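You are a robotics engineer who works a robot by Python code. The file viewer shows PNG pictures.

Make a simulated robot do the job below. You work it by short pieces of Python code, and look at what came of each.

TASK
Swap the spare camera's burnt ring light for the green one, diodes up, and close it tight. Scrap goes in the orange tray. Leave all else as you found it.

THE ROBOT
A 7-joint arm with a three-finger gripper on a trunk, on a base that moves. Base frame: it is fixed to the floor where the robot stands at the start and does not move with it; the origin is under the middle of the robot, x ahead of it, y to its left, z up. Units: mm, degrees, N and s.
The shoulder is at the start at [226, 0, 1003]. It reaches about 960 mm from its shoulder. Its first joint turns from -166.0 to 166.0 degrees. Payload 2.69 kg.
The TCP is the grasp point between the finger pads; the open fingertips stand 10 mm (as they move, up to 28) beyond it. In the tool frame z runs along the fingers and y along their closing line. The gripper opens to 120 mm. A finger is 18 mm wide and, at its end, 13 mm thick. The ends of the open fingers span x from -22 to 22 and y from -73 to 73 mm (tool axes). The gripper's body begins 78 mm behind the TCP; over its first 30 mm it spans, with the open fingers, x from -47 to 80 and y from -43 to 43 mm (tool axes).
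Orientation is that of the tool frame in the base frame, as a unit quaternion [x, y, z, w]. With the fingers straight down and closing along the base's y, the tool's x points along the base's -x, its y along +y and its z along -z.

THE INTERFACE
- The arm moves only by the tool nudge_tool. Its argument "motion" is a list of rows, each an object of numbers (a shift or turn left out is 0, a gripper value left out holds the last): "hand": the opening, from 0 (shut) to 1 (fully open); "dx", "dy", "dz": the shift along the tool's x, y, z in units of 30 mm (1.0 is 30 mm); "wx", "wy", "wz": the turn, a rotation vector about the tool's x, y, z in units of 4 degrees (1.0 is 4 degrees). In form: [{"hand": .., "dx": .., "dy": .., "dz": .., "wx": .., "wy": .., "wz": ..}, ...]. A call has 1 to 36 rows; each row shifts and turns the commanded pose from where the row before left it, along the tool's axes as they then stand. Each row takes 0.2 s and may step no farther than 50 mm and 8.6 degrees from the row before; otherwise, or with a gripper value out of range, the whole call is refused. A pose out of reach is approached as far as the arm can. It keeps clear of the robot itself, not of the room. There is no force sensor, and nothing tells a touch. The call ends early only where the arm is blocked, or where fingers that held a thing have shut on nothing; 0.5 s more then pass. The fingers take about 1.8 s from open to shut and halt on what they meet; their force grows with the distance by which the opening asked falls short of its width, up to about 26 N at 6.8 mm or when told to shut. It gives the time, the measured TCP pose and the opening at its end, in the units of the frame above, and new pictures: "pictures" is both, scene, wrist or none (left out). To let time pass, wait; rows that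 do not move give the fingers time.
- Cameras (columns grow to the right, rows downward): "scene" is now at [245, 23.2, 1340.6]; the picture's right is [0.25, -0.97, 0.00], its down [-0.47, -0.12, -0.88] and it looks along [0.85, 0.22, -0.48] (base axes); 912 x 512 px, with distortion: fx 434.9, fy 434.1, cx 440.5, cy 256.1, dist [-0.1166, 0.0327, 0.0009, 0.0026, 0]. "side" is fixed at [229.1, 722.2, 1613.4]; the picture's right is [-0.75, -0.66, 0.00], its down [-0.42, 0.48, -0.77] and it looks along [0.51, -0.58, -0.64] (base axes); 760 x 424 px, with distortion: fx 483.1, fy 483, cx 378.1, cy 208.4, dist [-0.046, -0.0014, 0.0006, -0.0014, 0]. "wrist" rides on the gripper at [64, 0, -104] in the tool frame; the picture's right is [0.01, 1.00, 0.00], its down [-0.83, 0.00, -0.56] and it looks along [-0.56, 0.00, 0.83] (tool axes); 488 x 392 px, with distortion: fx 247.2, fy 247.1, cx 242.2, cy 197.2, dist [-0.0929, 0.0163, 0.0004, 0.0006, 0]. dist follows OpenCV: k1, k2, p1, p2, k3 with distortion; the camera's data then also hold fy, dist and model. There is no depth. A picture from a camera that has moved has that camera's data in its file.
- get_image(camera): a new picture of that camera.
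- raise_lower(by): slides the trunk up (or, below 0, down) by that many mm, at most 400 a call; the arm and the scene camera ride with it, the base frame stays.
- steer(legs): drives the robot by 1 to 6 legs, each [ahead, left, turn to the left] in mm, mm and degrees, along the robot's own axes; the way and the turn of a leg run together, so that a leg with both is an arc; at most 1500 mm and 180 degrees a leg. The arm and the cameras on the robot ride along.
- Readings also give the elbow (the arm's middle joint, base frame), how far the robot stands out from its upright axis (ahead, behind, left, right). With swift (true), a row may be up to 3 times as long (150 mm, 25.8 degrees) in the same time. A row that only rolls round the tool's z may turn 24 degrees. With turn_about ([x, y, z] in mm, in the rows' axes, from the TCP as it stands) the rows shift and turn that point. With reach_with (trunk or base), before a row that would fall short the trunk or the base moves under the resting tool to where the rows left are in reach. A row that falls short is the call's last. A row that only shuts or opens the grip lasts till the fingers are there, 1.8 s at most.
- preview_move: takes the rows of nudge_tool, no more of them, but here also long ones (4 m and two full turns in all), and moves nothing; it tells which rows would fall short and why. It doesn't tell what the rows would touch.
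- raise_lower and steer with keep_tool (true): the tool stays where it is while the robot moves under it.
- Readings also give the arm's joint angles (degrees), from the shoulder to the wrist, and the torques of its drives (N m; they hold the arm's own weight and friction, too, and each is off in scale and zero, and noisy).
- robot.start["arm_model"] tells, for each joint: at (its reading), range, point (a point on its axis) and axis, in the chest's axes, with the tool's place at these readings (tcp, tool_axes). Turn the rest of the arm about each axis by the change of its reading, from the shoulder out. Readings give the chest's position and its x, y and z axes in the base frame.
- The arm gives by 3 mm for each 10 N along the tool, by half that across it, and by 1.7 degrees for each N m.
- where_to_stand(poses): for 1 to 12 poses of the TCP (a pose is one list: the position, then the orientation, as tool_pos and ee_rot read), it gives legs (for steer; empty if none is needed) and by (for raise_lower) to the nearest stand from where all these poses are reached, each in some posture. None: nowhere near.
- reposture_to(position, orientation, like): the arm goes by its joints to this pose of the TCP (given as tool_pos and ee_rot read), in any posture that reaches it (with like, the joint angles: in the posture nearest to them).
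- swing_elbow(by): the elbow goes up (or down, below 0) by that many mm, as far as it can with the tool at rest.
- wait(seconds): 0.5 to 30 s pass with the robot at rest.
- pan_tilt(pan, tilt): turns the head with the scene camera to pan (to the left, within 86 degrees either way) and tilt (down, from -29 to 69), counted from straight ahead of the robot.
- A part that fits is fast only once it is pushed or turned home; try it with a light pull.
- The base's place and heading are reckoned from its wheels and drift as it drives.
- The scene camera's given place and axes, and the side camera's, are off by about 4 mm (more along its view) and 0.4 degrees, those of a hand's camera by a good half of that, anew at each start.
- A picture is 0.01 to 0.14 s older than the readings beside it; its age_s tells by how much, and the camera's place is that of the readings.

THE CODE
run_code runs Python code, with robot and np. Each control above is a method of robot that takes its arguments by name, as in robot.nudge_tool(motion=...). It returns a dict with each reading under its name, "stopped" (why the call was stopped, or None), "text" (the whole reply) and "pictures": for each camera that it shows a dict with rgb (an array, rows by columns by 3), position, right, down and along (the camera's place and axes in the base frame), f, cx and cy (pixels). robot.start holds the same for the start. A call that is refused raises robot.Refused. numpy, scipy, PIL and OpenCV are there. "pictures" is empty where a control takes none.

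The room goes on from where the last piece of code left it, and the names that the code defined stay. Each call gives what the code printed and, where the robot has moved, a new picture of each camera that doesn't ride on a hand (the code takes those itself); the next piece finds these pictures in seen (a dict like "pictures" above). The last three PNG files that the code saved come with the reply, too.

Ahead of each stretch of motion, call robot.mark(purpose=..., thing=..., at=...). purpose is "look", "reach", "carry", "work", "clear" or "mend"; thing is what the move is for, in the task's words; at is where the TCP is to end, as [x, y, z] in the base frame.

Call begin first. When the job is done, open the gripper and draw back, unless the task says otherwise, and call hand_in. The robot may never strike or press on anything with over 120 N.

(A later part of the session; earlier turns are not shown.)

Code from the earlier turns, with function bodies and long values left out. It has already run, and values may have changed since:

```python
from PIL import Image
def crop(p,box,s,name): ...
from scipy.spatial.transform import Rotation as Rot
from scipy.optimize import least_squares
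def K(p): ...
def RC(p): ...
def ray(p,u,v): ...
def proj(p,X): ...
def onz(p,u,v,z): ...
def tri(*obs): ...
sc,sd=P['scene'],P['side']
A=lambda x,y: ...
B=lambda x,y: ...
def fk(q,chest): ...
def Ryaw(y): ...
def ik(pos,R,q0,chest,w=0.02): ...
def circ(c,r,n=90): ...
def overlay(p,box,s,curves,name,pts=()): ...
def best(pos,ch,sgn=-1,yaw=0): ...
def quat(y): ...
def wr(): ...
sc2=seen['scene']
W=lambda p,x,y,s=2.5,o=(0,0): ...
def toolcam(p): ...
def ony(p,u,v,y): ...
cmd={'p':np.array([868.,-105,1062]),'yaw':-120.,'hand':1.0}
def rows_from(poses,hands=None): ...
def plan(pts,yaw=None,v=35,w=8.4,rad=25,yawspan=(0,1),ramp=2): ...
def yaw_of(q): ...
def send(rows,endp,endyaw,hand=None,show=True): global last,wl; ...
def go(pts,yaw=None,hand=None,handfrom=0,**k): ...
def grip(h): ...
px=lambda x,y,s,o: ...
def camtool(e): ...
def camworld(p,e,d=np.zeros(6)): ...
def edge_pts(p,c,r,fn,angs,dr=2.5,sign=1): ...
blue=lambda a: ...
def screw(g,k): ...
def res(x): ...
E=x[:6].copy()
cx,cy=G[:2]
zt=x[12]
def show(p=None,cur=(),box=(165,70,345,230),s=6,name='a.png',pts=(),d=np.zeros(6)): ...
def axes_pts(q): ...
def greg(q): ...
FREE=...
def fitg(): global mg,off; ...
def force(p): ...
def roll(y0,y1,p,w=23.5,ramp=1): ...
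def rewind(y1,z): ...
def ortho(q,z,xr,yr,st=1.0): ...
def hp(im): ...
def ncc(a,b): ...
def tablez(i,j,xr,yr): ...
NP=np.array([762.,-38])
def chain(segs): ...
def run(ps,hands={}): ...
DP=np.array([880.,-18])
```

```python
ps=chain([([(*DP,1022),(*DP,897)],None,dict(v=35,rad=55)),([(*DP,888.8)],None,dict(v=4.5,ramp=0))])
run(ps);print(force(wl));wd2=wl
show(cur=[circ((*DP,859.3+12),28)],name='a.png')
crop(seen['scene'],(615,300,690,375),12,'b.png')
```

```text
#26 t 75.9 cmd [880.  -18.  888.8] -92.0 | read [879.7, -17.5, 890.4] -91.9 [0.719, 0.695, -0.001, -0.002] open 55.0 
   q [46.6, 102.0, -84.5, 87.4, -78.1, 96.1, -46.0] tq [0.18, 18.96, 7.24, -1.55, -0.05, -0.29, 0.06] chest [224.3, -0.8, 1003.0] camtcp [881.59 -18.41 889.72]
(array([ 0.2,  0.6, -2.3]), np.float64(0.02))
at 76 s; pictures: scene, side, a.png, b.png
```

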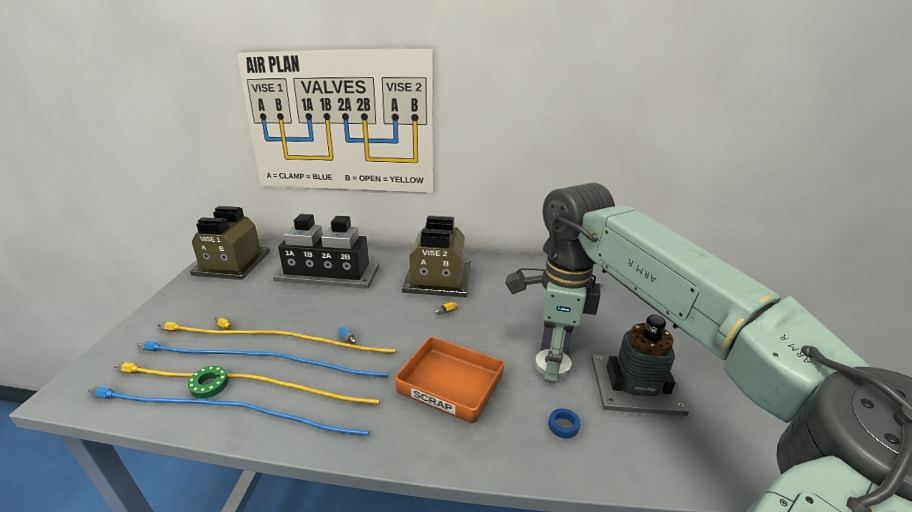

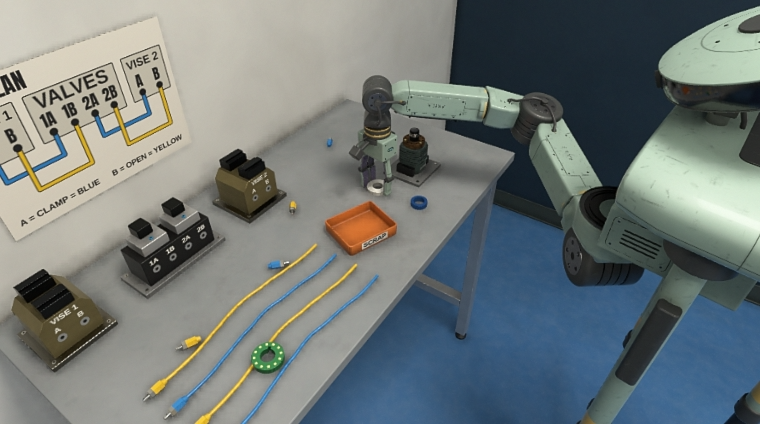

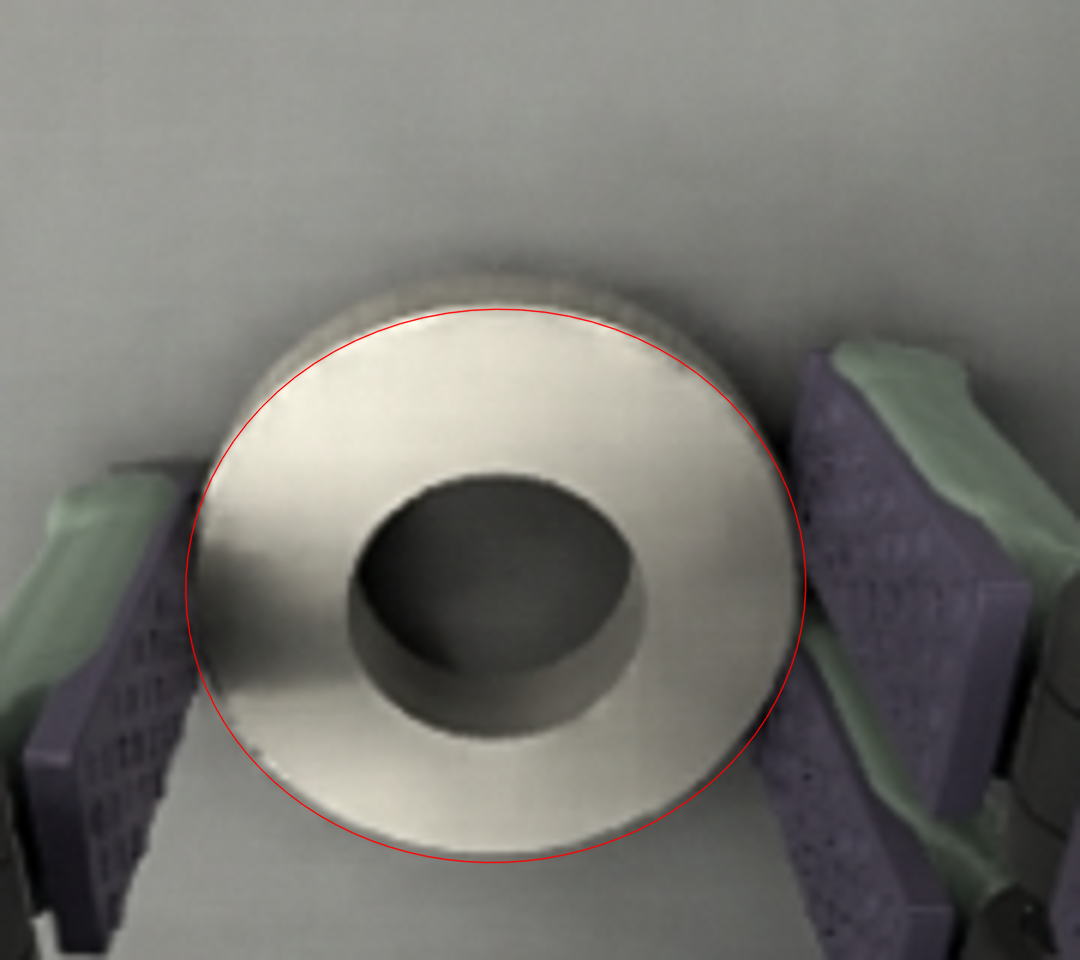

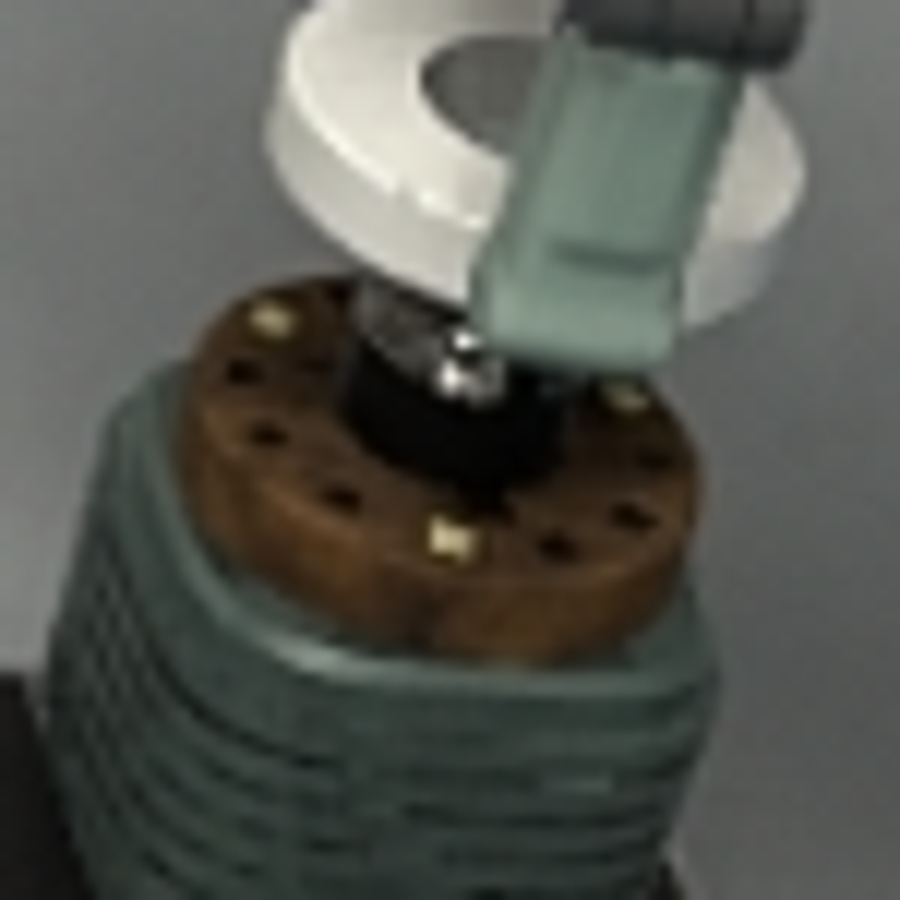

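```python
robot.mark(purpose='clear',thing="the white diffuser ring",at=[*DP,889])
grip(0.6)
robot.mark(purpose='reach',thing="the burnt ring light",at=[867.5,-145,975])
go([(*DP,1035),(867.5,-144.9,1040),(867.5,-144.9,1012)],-8,rad=55,yawspan=(.15,.9));FREE.append((wl['q'],wl['tq']));fitg();wb0=wl
def br(p,g=1.8):
    b=dict(p);b['rgb']=(255*(p['rgb']/255.)**(1/g)).astype(np.uint8);return b
show(br(wl),cur=[circ((*cmd['p'][:2],zt-24),28.5)],box=(190,65,310,195),s=8)
```

```text
#27 t 76.6 cmd [880.  -18.  888.8] -92.0 | read [880.5, -17.8, 888.3] -91.9 [0.719, 0.695, -0.001, -0.002] open 72.0 
   q [46.7, 101.9, -84.6, 87.5, -78.2, 96.0, -46.0] tq [0.01, 20.39, 8.08, -2.08, -0.04, -0.1, 0.04] chest [224.5, -0.7, 1002.8] camtcp [879.79 -18.51 886.82]
#28 t 80.2 cmd [ 867.5 -144.9 1012. ] -8.0 | read [868.9, -144.7, 1011.8] -8.0 [0.07, 0.998, 0.001, -0.002] open 72.0 
   q [54.7, 107.1, -73.6, 75.3, -76.5, 109.8, -146.4] tq [-0.07, 20.93, 7.06, -2.19, 0.01, -0.03, 0.08] chest [224.5, -0.8, 1002.8] camtcp [ 869.37 -146.   1011.84]
at 80 s; pictures: scene, side, a.png
```

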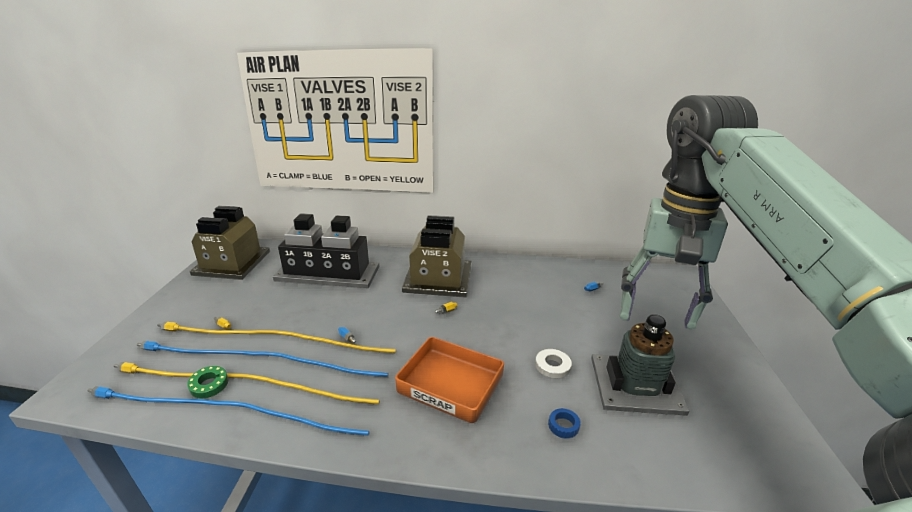

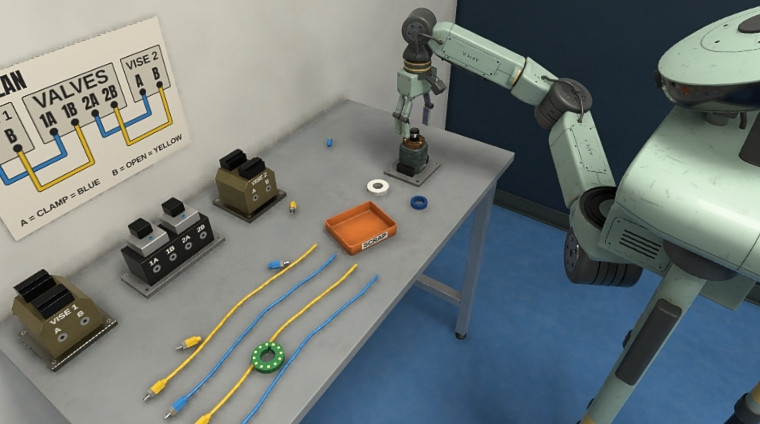

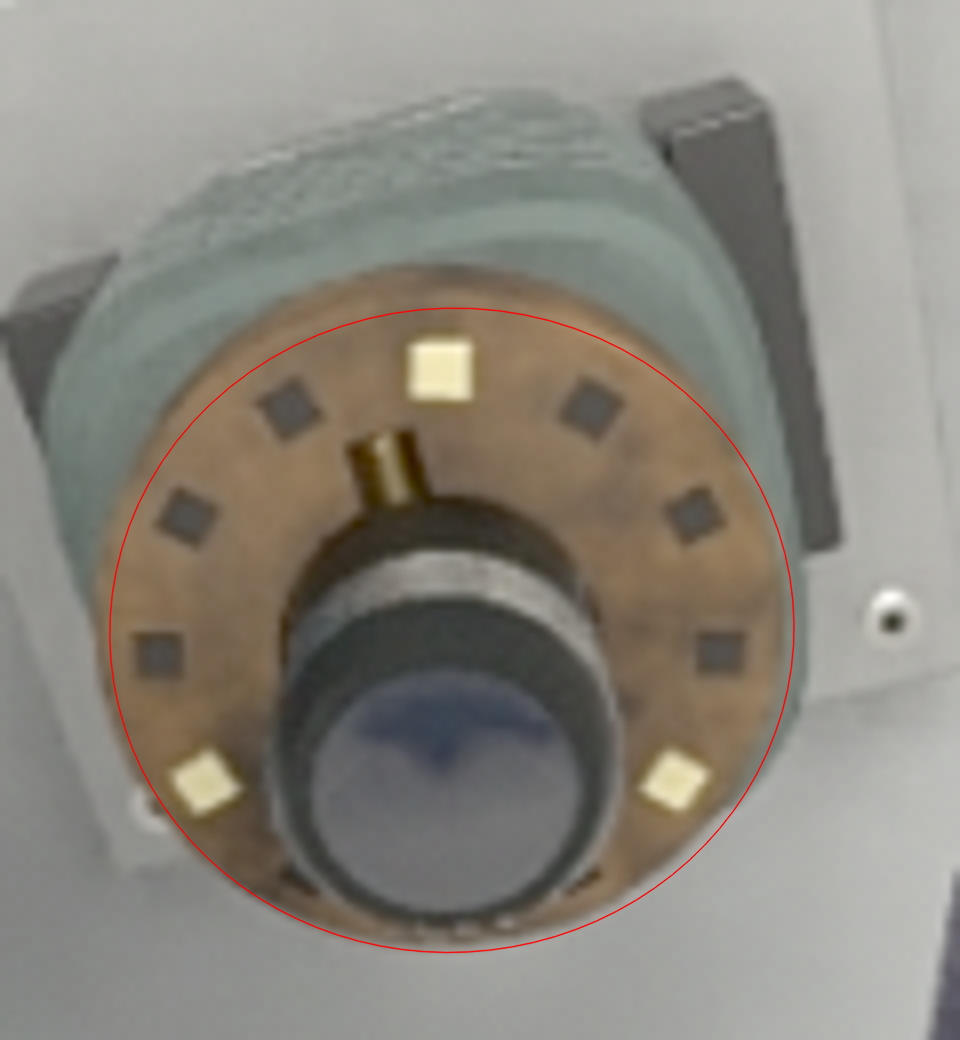

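```python
def fitled(q,uvs,ks,z):
    X=np.array([onz(q,*uv,z)[:2] for uv in uvs]);ks=np.array(ks)
    def f(x): a=np.radians(x[2]+15+30*ks);return (np.c_[x[0]+x[3]*np.cos(a),x[1]+x[3]*np.sin(a)]-X).ravel()
    best=min((least_squares(f,[*X.mean(0),a0,23.5],bounds=([-1e4,-1e4,-720,5],[1e4,1e4,720,60])) for a0 in (0,120,240)),key=lambda s:s.cost)
    return best.x,np.abs(best.fun).max().round(2)
U=[(204,782),(158,656),(186,517),(289,409),(441,370),(590,408),(694,516),(721,654),(675,780)]
uvs=[px(*u,8,(190,65)) for u in U];ks=[3,2,1,0,-1,-2,-3,-4,-5]
q=camworld(wl,E);print(fitled(q,uvs,ks,958.5))
for u in[(345,443),(413,427),(365,516),(431,500),(362,445),(398,436)]: print(onz(q,*px(*u,8,(190,65)),958.3))
```

```text
(array([ 866.9 , -145.83,  187.64,   23.48]), np.float64(0.13))
[ 848.46 -151.    958.3 ]
[ 847.92 -145.52  958.3 ]
[ 854.53 -150.29  958.3 ]
[ 853.93 -144.88  958.3 ]
[ 848.8  -149.69  958.3 ]
[ 848.47 -146.79  958.3 ]
at 80 s; pictures: none, as the robot has not moved
```

```python
go([(867.1,-145.5,1000),(867.1,-145.5,974.6)],v=14,rad=5,ramp=1);wb1=wl
show(br(wl),cur=[circ((*cmd['p'][:2],zt-24),28.5)],name='a.png')
```

```text
#29 t 81.4 cmd [ 867.1 -145.5  974.6] -8.0 | read [867.0, -145.9, 975.3] -8.1 [0.071, 0.997, 0.001, -0.002] open 72.0 
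   q [56.9, 106.8, -78.3, 79.3, -75.0, 104.3, -145.7] tq [0.09, 20.47, 7.65, -2.35, -0.01, -0.05, 0.0] chest [224.5, -0.7, 1003.0] camtcp [ 868.75 -145.83  974.64]
at 81 s; pictures: scene, side, a.png
```

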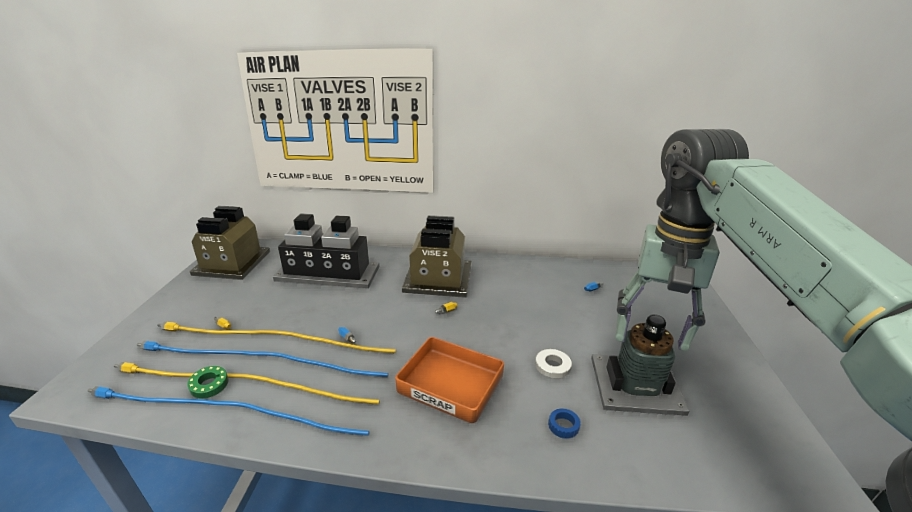

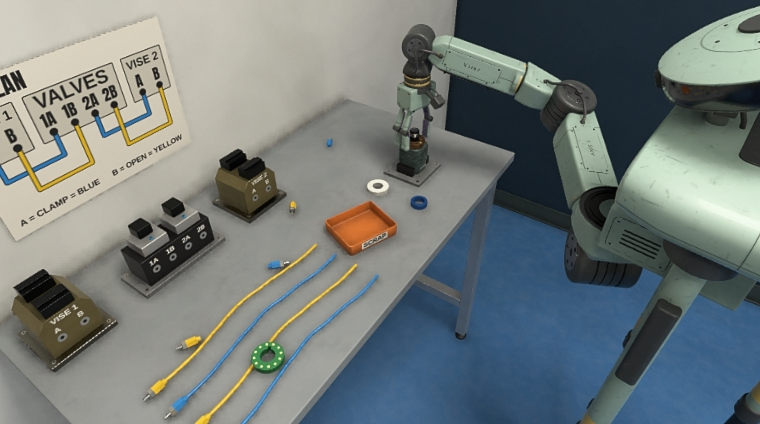

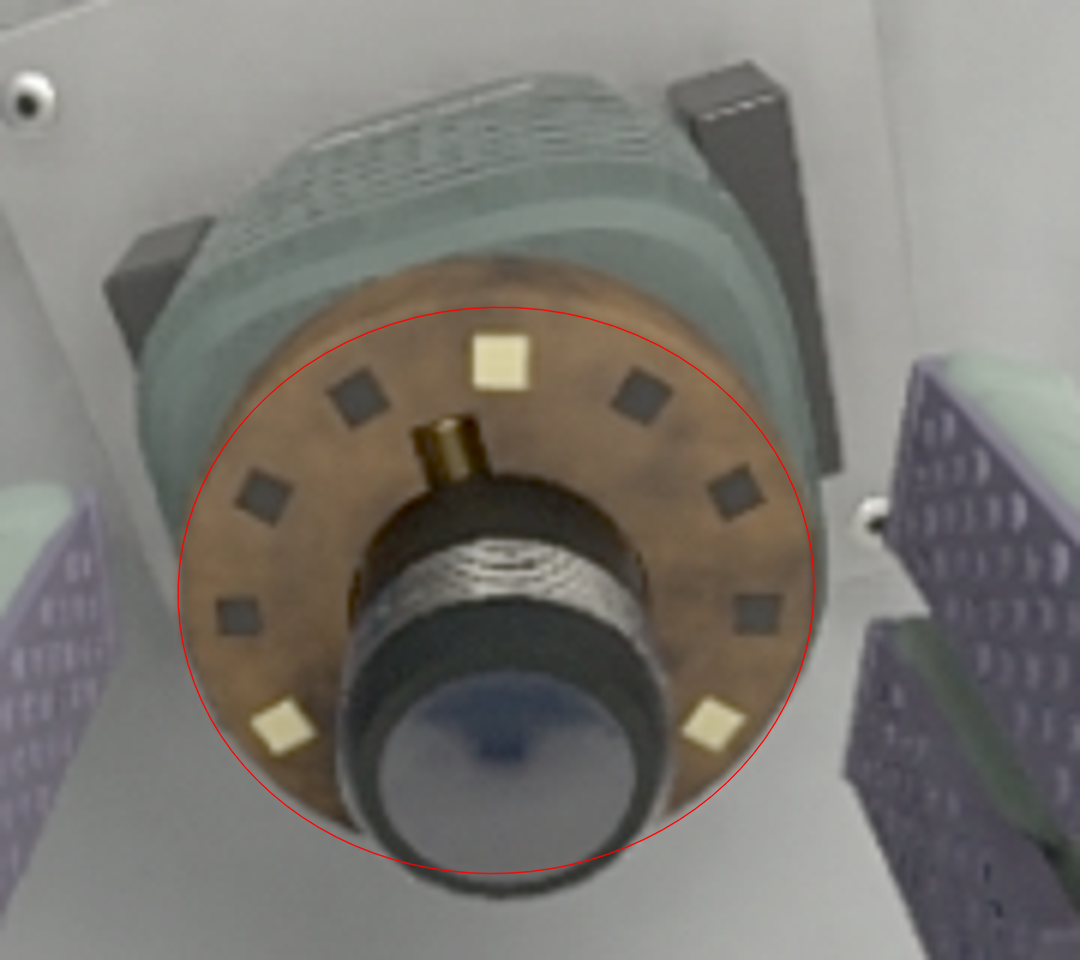

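```python
U=[(283,726),(239,616),(265,496),(358,398),(501,362),(641,396),(736,492),(757,613),(713,724)]
print(fitled(camworld(wl,E),[px(*u,6,(165,70)) for u in U],ks,958.5))
grip(0.41);print(force(wl));wb2=wl
TR=np.array([799.5,129.])
robot.mark(purpose='carry',thing="the burnt ring light, to the orange tray",at=[*TR,893])
go([(867.1,-145.5,1021)],v=9,ramp=1);print(force(wl));wb3=wl
show(br(wl),cur=[circ((*cmd['p'][:2],zt-24+46.4),28.5)],name='a.png')
```

```text
(array([ 866.26, -145.12, -172.19,   23.26]), np.float64(0.12))
#30 t 82.6 cmd [ 867.1 -145.5  974.6] -8.0 | read [867.0, -145.9, 975.3] -8.1 [0.071, 0.997, 0.001, -0.002] open 56.7 
   q [56.9, 106.8, -78.3, 79.3, -75.0, 104.3, -145.7] tq [-0.1, 20.03, 7.56, -2.63, -0.02, -0.06, 0.02] chest [224.5, -0.7, 1003.0] camtcp [ 868.75 -145.83  974.74]
(array([-0.1,  0.1,  0.4]), np.float64(-0.02))
#31 t 84.4 cmd [ 867.1 -145.5 1021. ] -8.0 | read [868.0, -146.4, 1021.5] -8.1 [0.071, 0.997, 0.001, -0.002] open 56.7 
   q [55.1, 110.3, -76.3, 74.2, -73.0, 108.2, -147.5] tq [-0.2, 20.89, 7.22, -2.49, -0.04, 0.0, 0.06] chest [224.5, -0.8, 1003.0] camtcp [ 868.65 -146.43 1020.84]
(array([-0.4,  0.1,  1.1]), np.float64(0.02))
at 84 s; pictures: scene, side, a.png
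```

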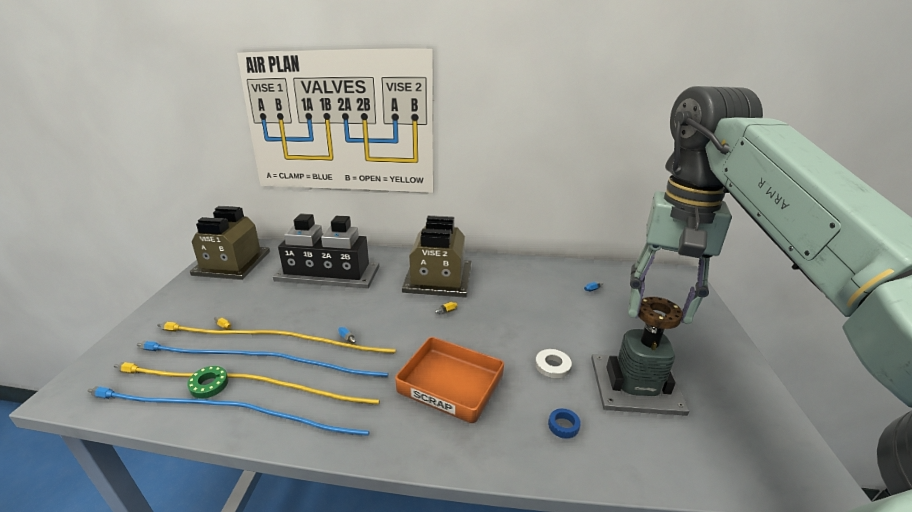

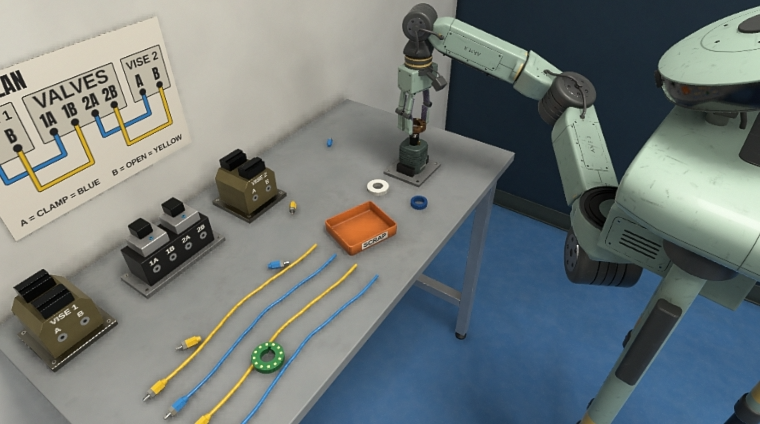

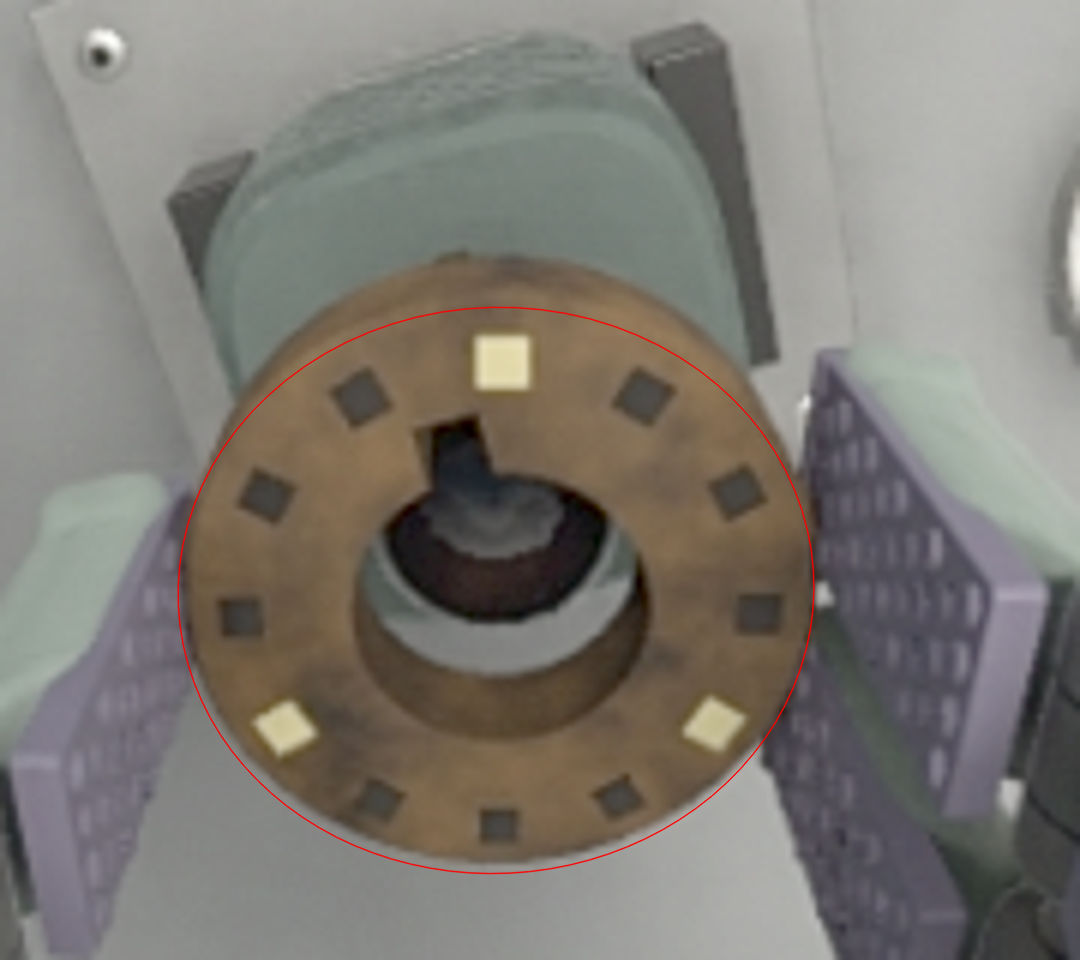

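```python
ps=chain([([(850,-80,1024),(*TR,985),(*TR,902)],-12,dict(v=42,rad=55)),([(*TR,893)],None,dict(v=4.6,ramp=0))])
print(len(ps),robot.preview_move(motion=rows_from(ps))['text'])
run(ps);print(force(wl));wb4=wl
crop(wl,(0,0,488,392),2.5,'a.png')
s_=robot.get_image(camera='scene')['pictures']['scene'];scBare=s_
crop(br(s_,1.5),(615,300,690,375),12,'b.png')
```

```text
13 every row is in reach
#32 t 87.4 cmd [799.5 129.  893. ] -12.0 | read [798.8, 129.4, 894.7] -11.9 [0.104, 0.995, 0.0, 0.002] open 56.7 
   q [38.0, 106.7, -84.7, 102.3, -72.8, 91.4, -102.7] tq [0.0, 16.58, 7.64, -2.77, -0.08, -0.14, 0.03] chest [224.0, 0.1, 1003.9] camtcp [800.13 129.02 893.96]
(array([ 0.1,  0.3, -1. ]), np.float64(-0.01))
at 87 s; pictures: scene, side, a.png, b.png
```

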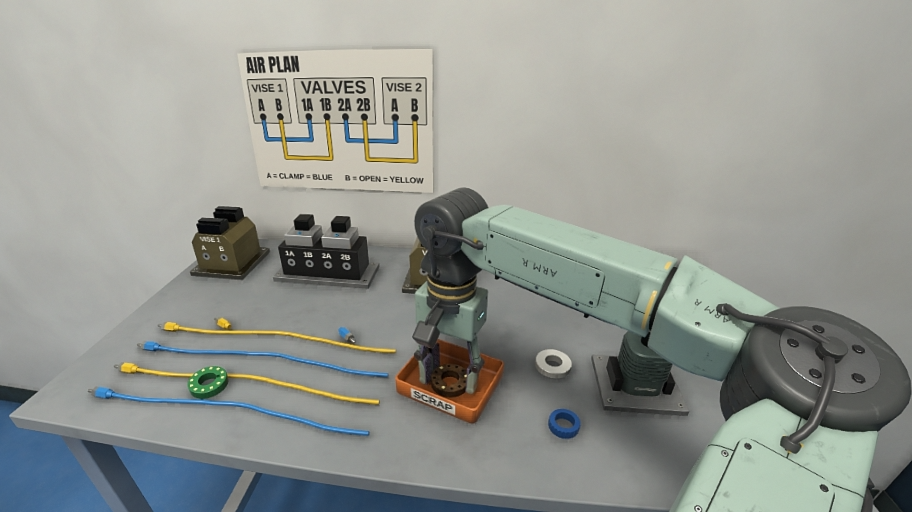

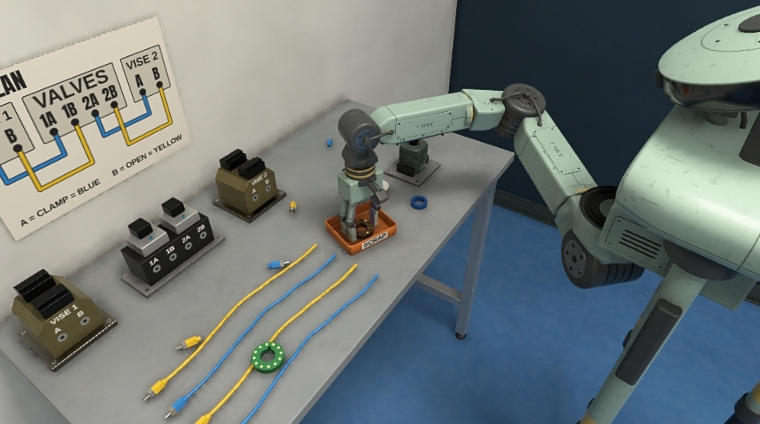

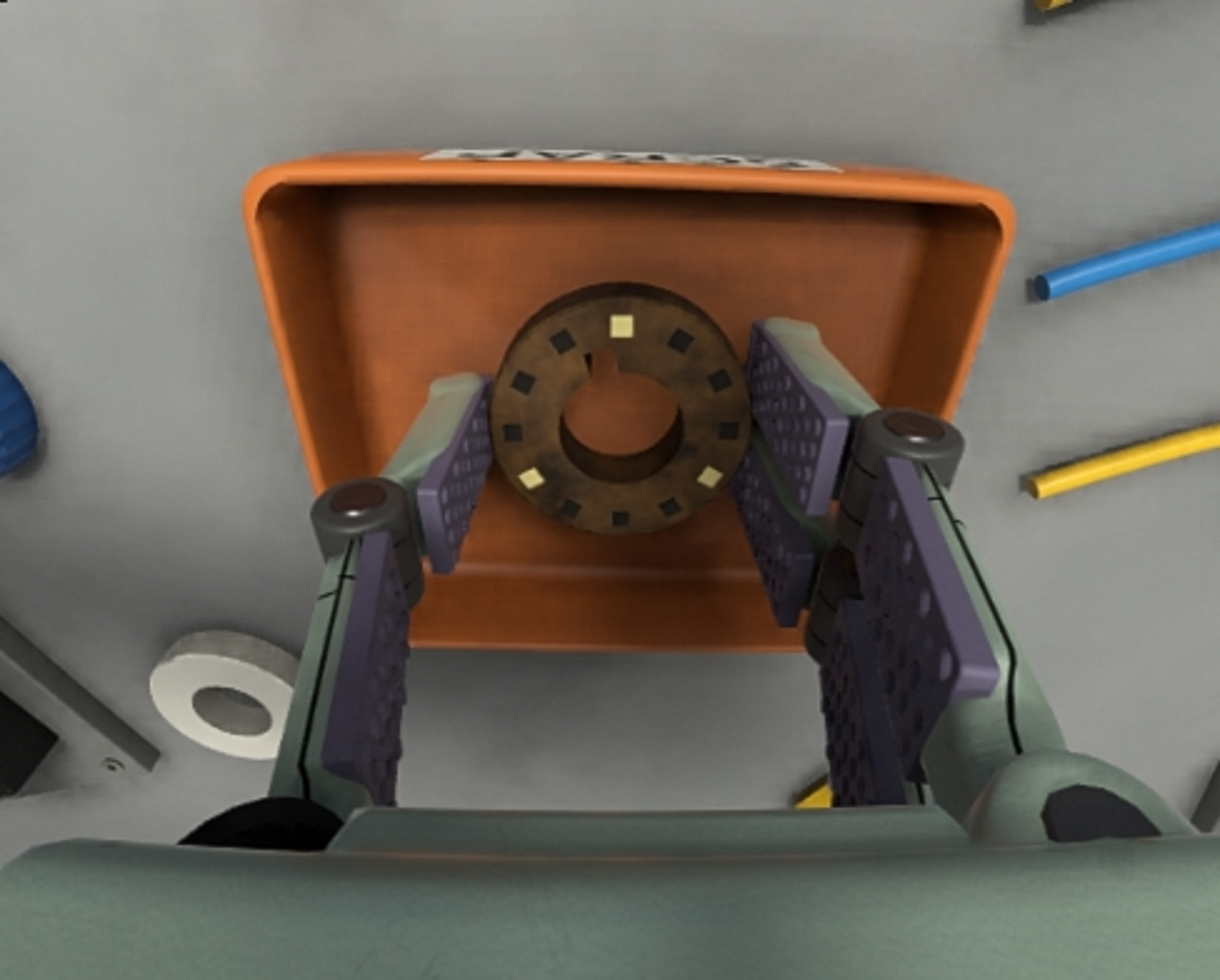

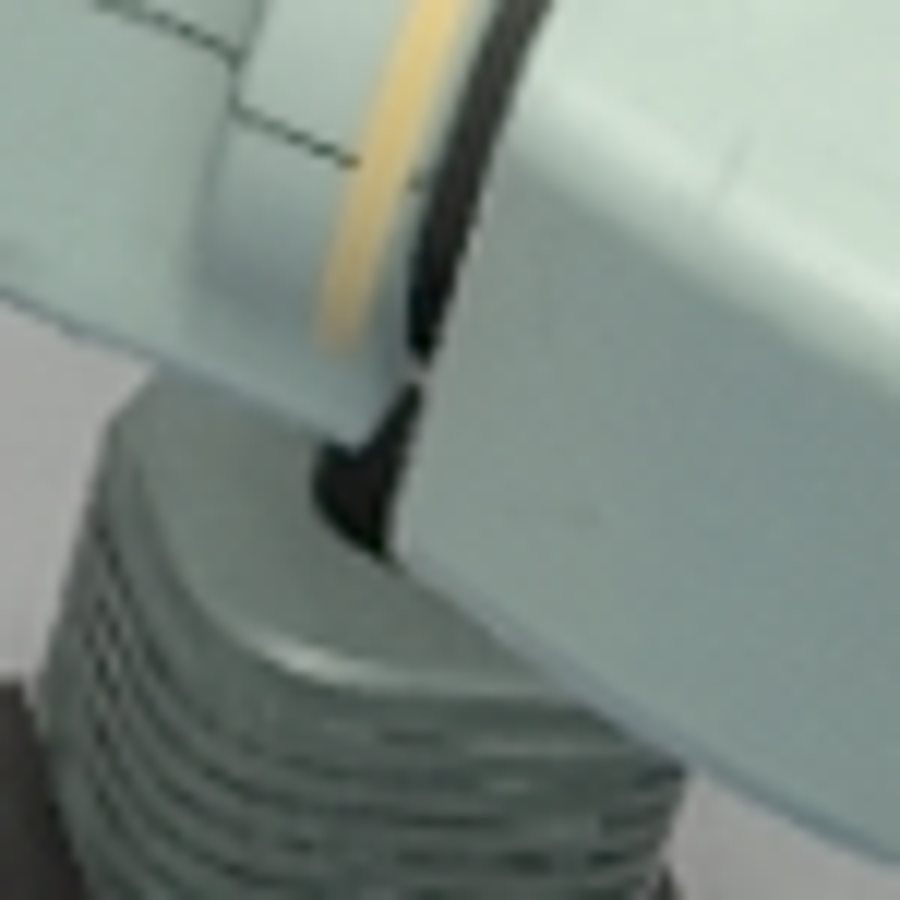

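```python
for nm,us in(('y',[(40,790),(220,600),(345,440),(485,250),(560,160)]),('b',[(360,800),(500,600),(600,460),(700,330),(800,200)])):
    print(nm,[onz(*W(sd,*u,8,(210,310)),863)[:2].round(0).tolist() for u in us])
ims=[ortho(p,863,(620,780),(400,570),.3) for p in (sd,sc2)]
Image.fromarray(np.hstack(ims)).save('a.png')
```

```text
y [[689.0, 604.0], [697.0, 553.0], [708.0, 511.0], [724.0, 459.0], [730.0, 432.0]]
b [[638.0, 561.0], [652.0, 514.0], [662.0, 477.0], [671.0, 441.0], [680.0, 402.0]]
at 87 s; pictures: a.png
```

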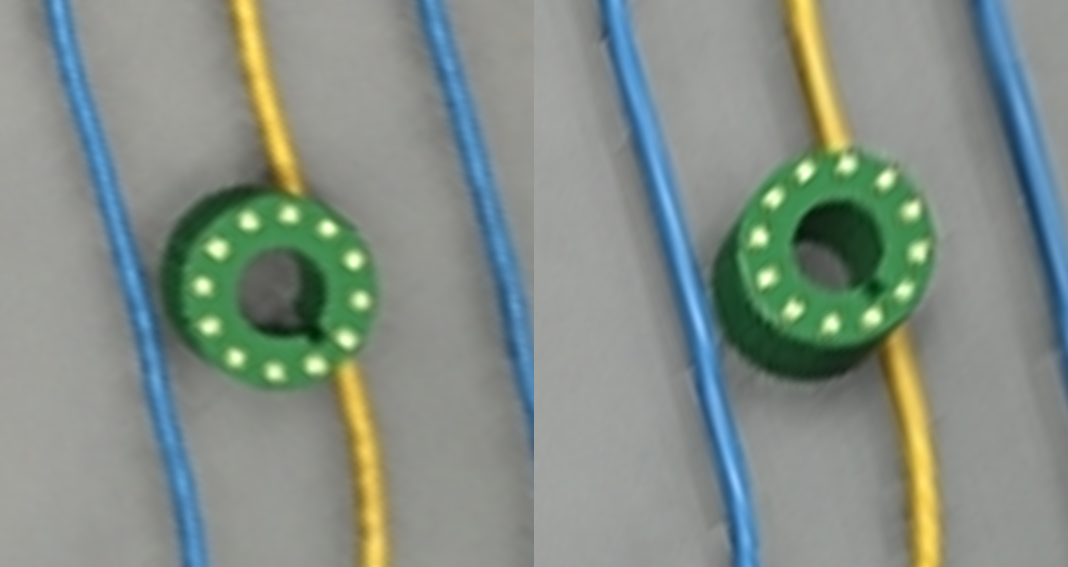

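```python
robot.mark(purpose='clear',thing="the burnt ring light",at=[*TR,893])
grip(0.6)
robot.mark(purpose='reach',thing="the green ring light",at=[698,484,894])
ps=plan([(*TR,975),(698,484,975),(698,484,922)],14,v=45,rad=50,yawspan=(.15,.9))
print(len(ps),robot.preview_move(motion=rows_from(ps))['text'])
run(ps);FREE.append((wl['q'],wl['tq']));fitg();wg0=wl
crop(wl,(0,0,488,392),2.5,'b.png')
show(cur=[circ((698,484,873.3),28.5)],box=(180,70,320,210),s=7)
```

```text
#33 t 88.1 cmd [799.5 129.  893. ] -12.0 | read [800.1, 128.3, 893.5] -11.9 [0.104, 0.995, 0.0, 0.002] open 71.2 
   q [38.0, 106.6, -84.8, 102.4, -72.9, 91.3, -102.7] tq [-0.19, 17.61, 8.12, -3.1, -0.01, -0.08, 0.04] chest [224.1, 0.2, 1003.8] camtcp [799.73 127.72 892.46]
13 every row is in reach
#34 t 91.1 cmd [698. 484. 922.] 14.0 | read [698.0, 484.7, 922.8] 13.9 [-0.121, 0.993, -0.001, -0.001] open 71.2 
   q [-16.1, 108.1, -90.7, 69.9, -72.6, 95.5, -107.2] tq [0.4, 22.25, 7.66, -2.63, -0.08, -0.15, 0.05] chest [223.8, 0.9, 1001.9] camtcp [698.65 483.54 921.26]
at 91 s; pictures: scene, side, b.png, a.png
```

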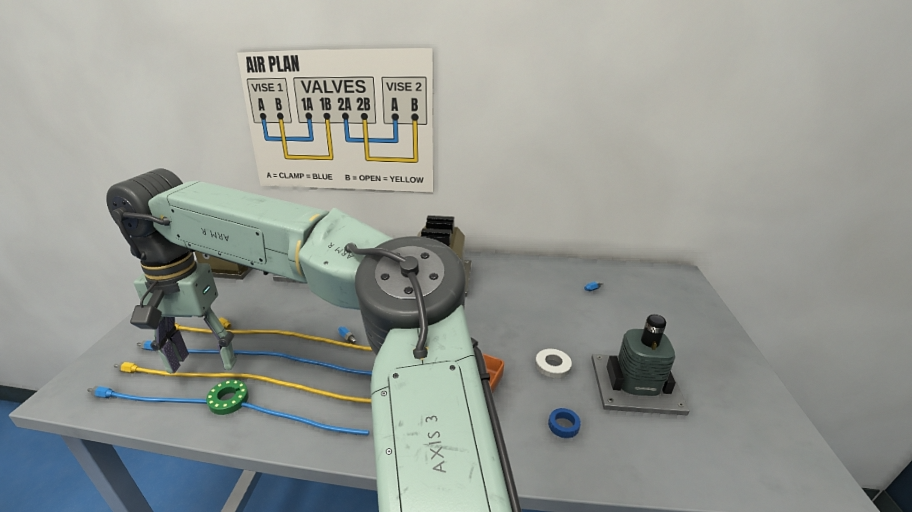

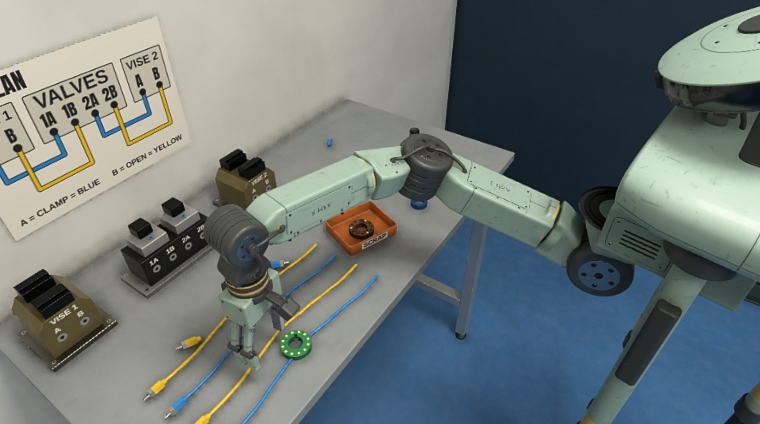

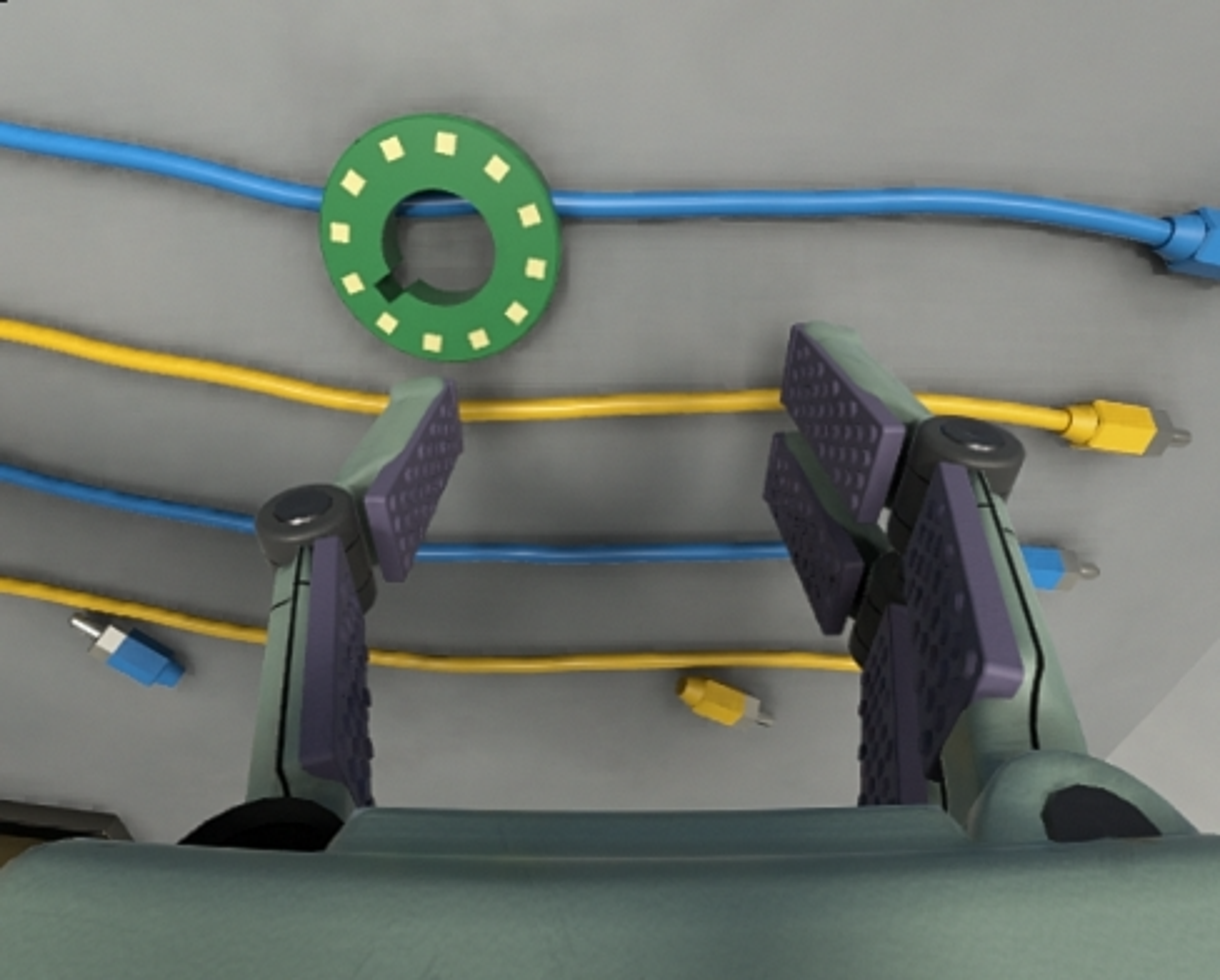

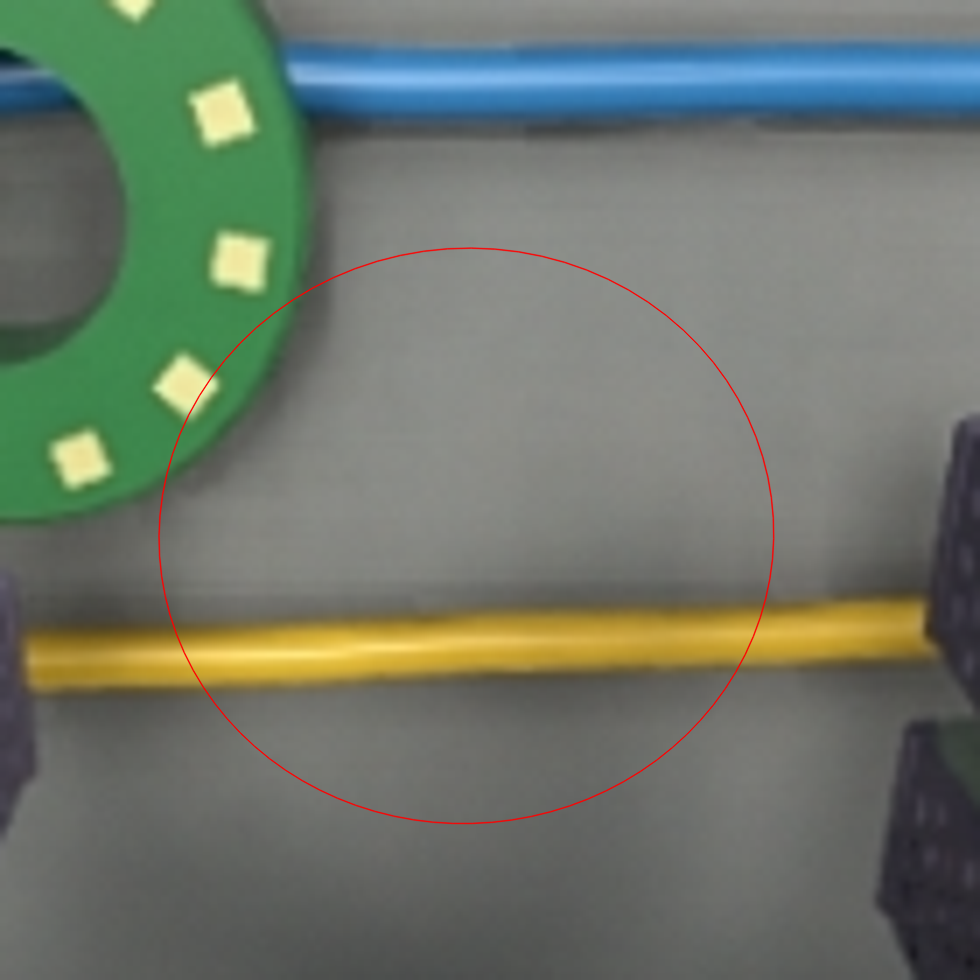

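```python
from scipy import ndimage as ndi
def leds(p):
    a=p['rgb'].astype(float)
    green=(a[...,1]>a[...,0]*1.35)&(a[...,1]>a[...,2]*1.25)&(a[...,1]>35)
    lab,n=ndi.label(green);big=lab==(1+np.argmax(ndi.sum(green,lab,range(1,n+1))))
    holes=ndi.binary_fill_holes(ndi.binary_closing(big,iterations=1))&~big
    lab,n=ndi.label(holes);out=[]
    for i in range(1,n+1):
        m=lab==i
        if 12<m.sum()<260 and a[...,0][m].max()>110:
            m2=ndi.binary_dilation(m);v=a[...,0]*m2;top=np.percentile(a[...,0][m],70);bg=np.median(a[...,0][ndi.binary_dilation(m2)&~m2])
            w=np.clip((v-bg)/(top-bg),0,1)*m2;yy,xx=ndi.center_of_mass(w);out.append((xx,yy))
    return np.array(out)
RL=23.4
def ringpose(q,z0,a0):
    uv=leds(q);X=np.array([onz(q,*u,z0) for u in uv])
    c=least_squares(lambda c:np.linalg.norm(X[:,:2]-c[:2],axis=1)-c[2],[*X.mean(0)[:2],23]).x
    ang=np.degrees(np.arctan2(X[:,1]-c[1],X[:,0]-c[0]));ph=np.degrees(np.angle(np.exp(1j*np.radians(12*(ang-15-a0))).mean()))/12
    k=np.round((ang-a0-ph-15)/30)
    def f(x):
        a=np.radians(x[3]+15+30*k);Pm=Rot.from_rotvec(np.radians([x[4],x[5],0])).apply(np.c_[RL*np.cos(a),RL*np.sin(a),0*a])+x[:3]
        return (proj(q,Pm)-uv).ravel()
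    s=least_squares(f,[c[0],c[1],z0,a0+ph,0,0])
    print('n',len(uv),'free fit',s.x,'rms',s.fun.std().round(2),'| flat at z0:',c,round(a0+ph,2));return s.x,c,a0+ph
ringpose(camworld(wl,E),873.5,-45)
w_=wr()[0];w_.update(cp=cmd['p'].copy(),cyaw=cmd['yaw']);ringpose(camworld(w_,E),873.5,-45)
q=camworld(wl,E);print('notch',onz(*W(q,385,291),873.3))
print([onz(*W(q,*u),862.3).round(1).tolist() for u in[(200,175),(315,198),(440,206),(560,206),(700,203)]])
Image.fromarray(np.hstack([ortho(q,z,(620,760),(370,510),.25) for z in(862.3,873.3)])).save('a.png')
crop(seen['scene'],(190,365,270,425),12,'b.png');crop(seen['side'],(260,315,330,375),12,'c.png')
```

```text
n 12 free fit [677.83 434.93 872.22 -41.92  -0.08  -0.04] rms 0.03 | flat at z0: [677.49 435.18  23.21] -41.91
n 12 free fit [677.83 434.93 872.22 -41.92  -0.09  -0.03] rms 0.03 | flat at z0: [677.49 435.18  23.21] -41.91
notch [690.27 423.5  873.3 ]
[[675.4, 372.7, 862.3], [674.8, 401.5, 862.3], [669.8, 432.1, 862.3], [662.9, 460.6, 862.3], [653.6, 493.4, 862.3]]
at 91 s; pictures: a.png, b.png, c.png
```

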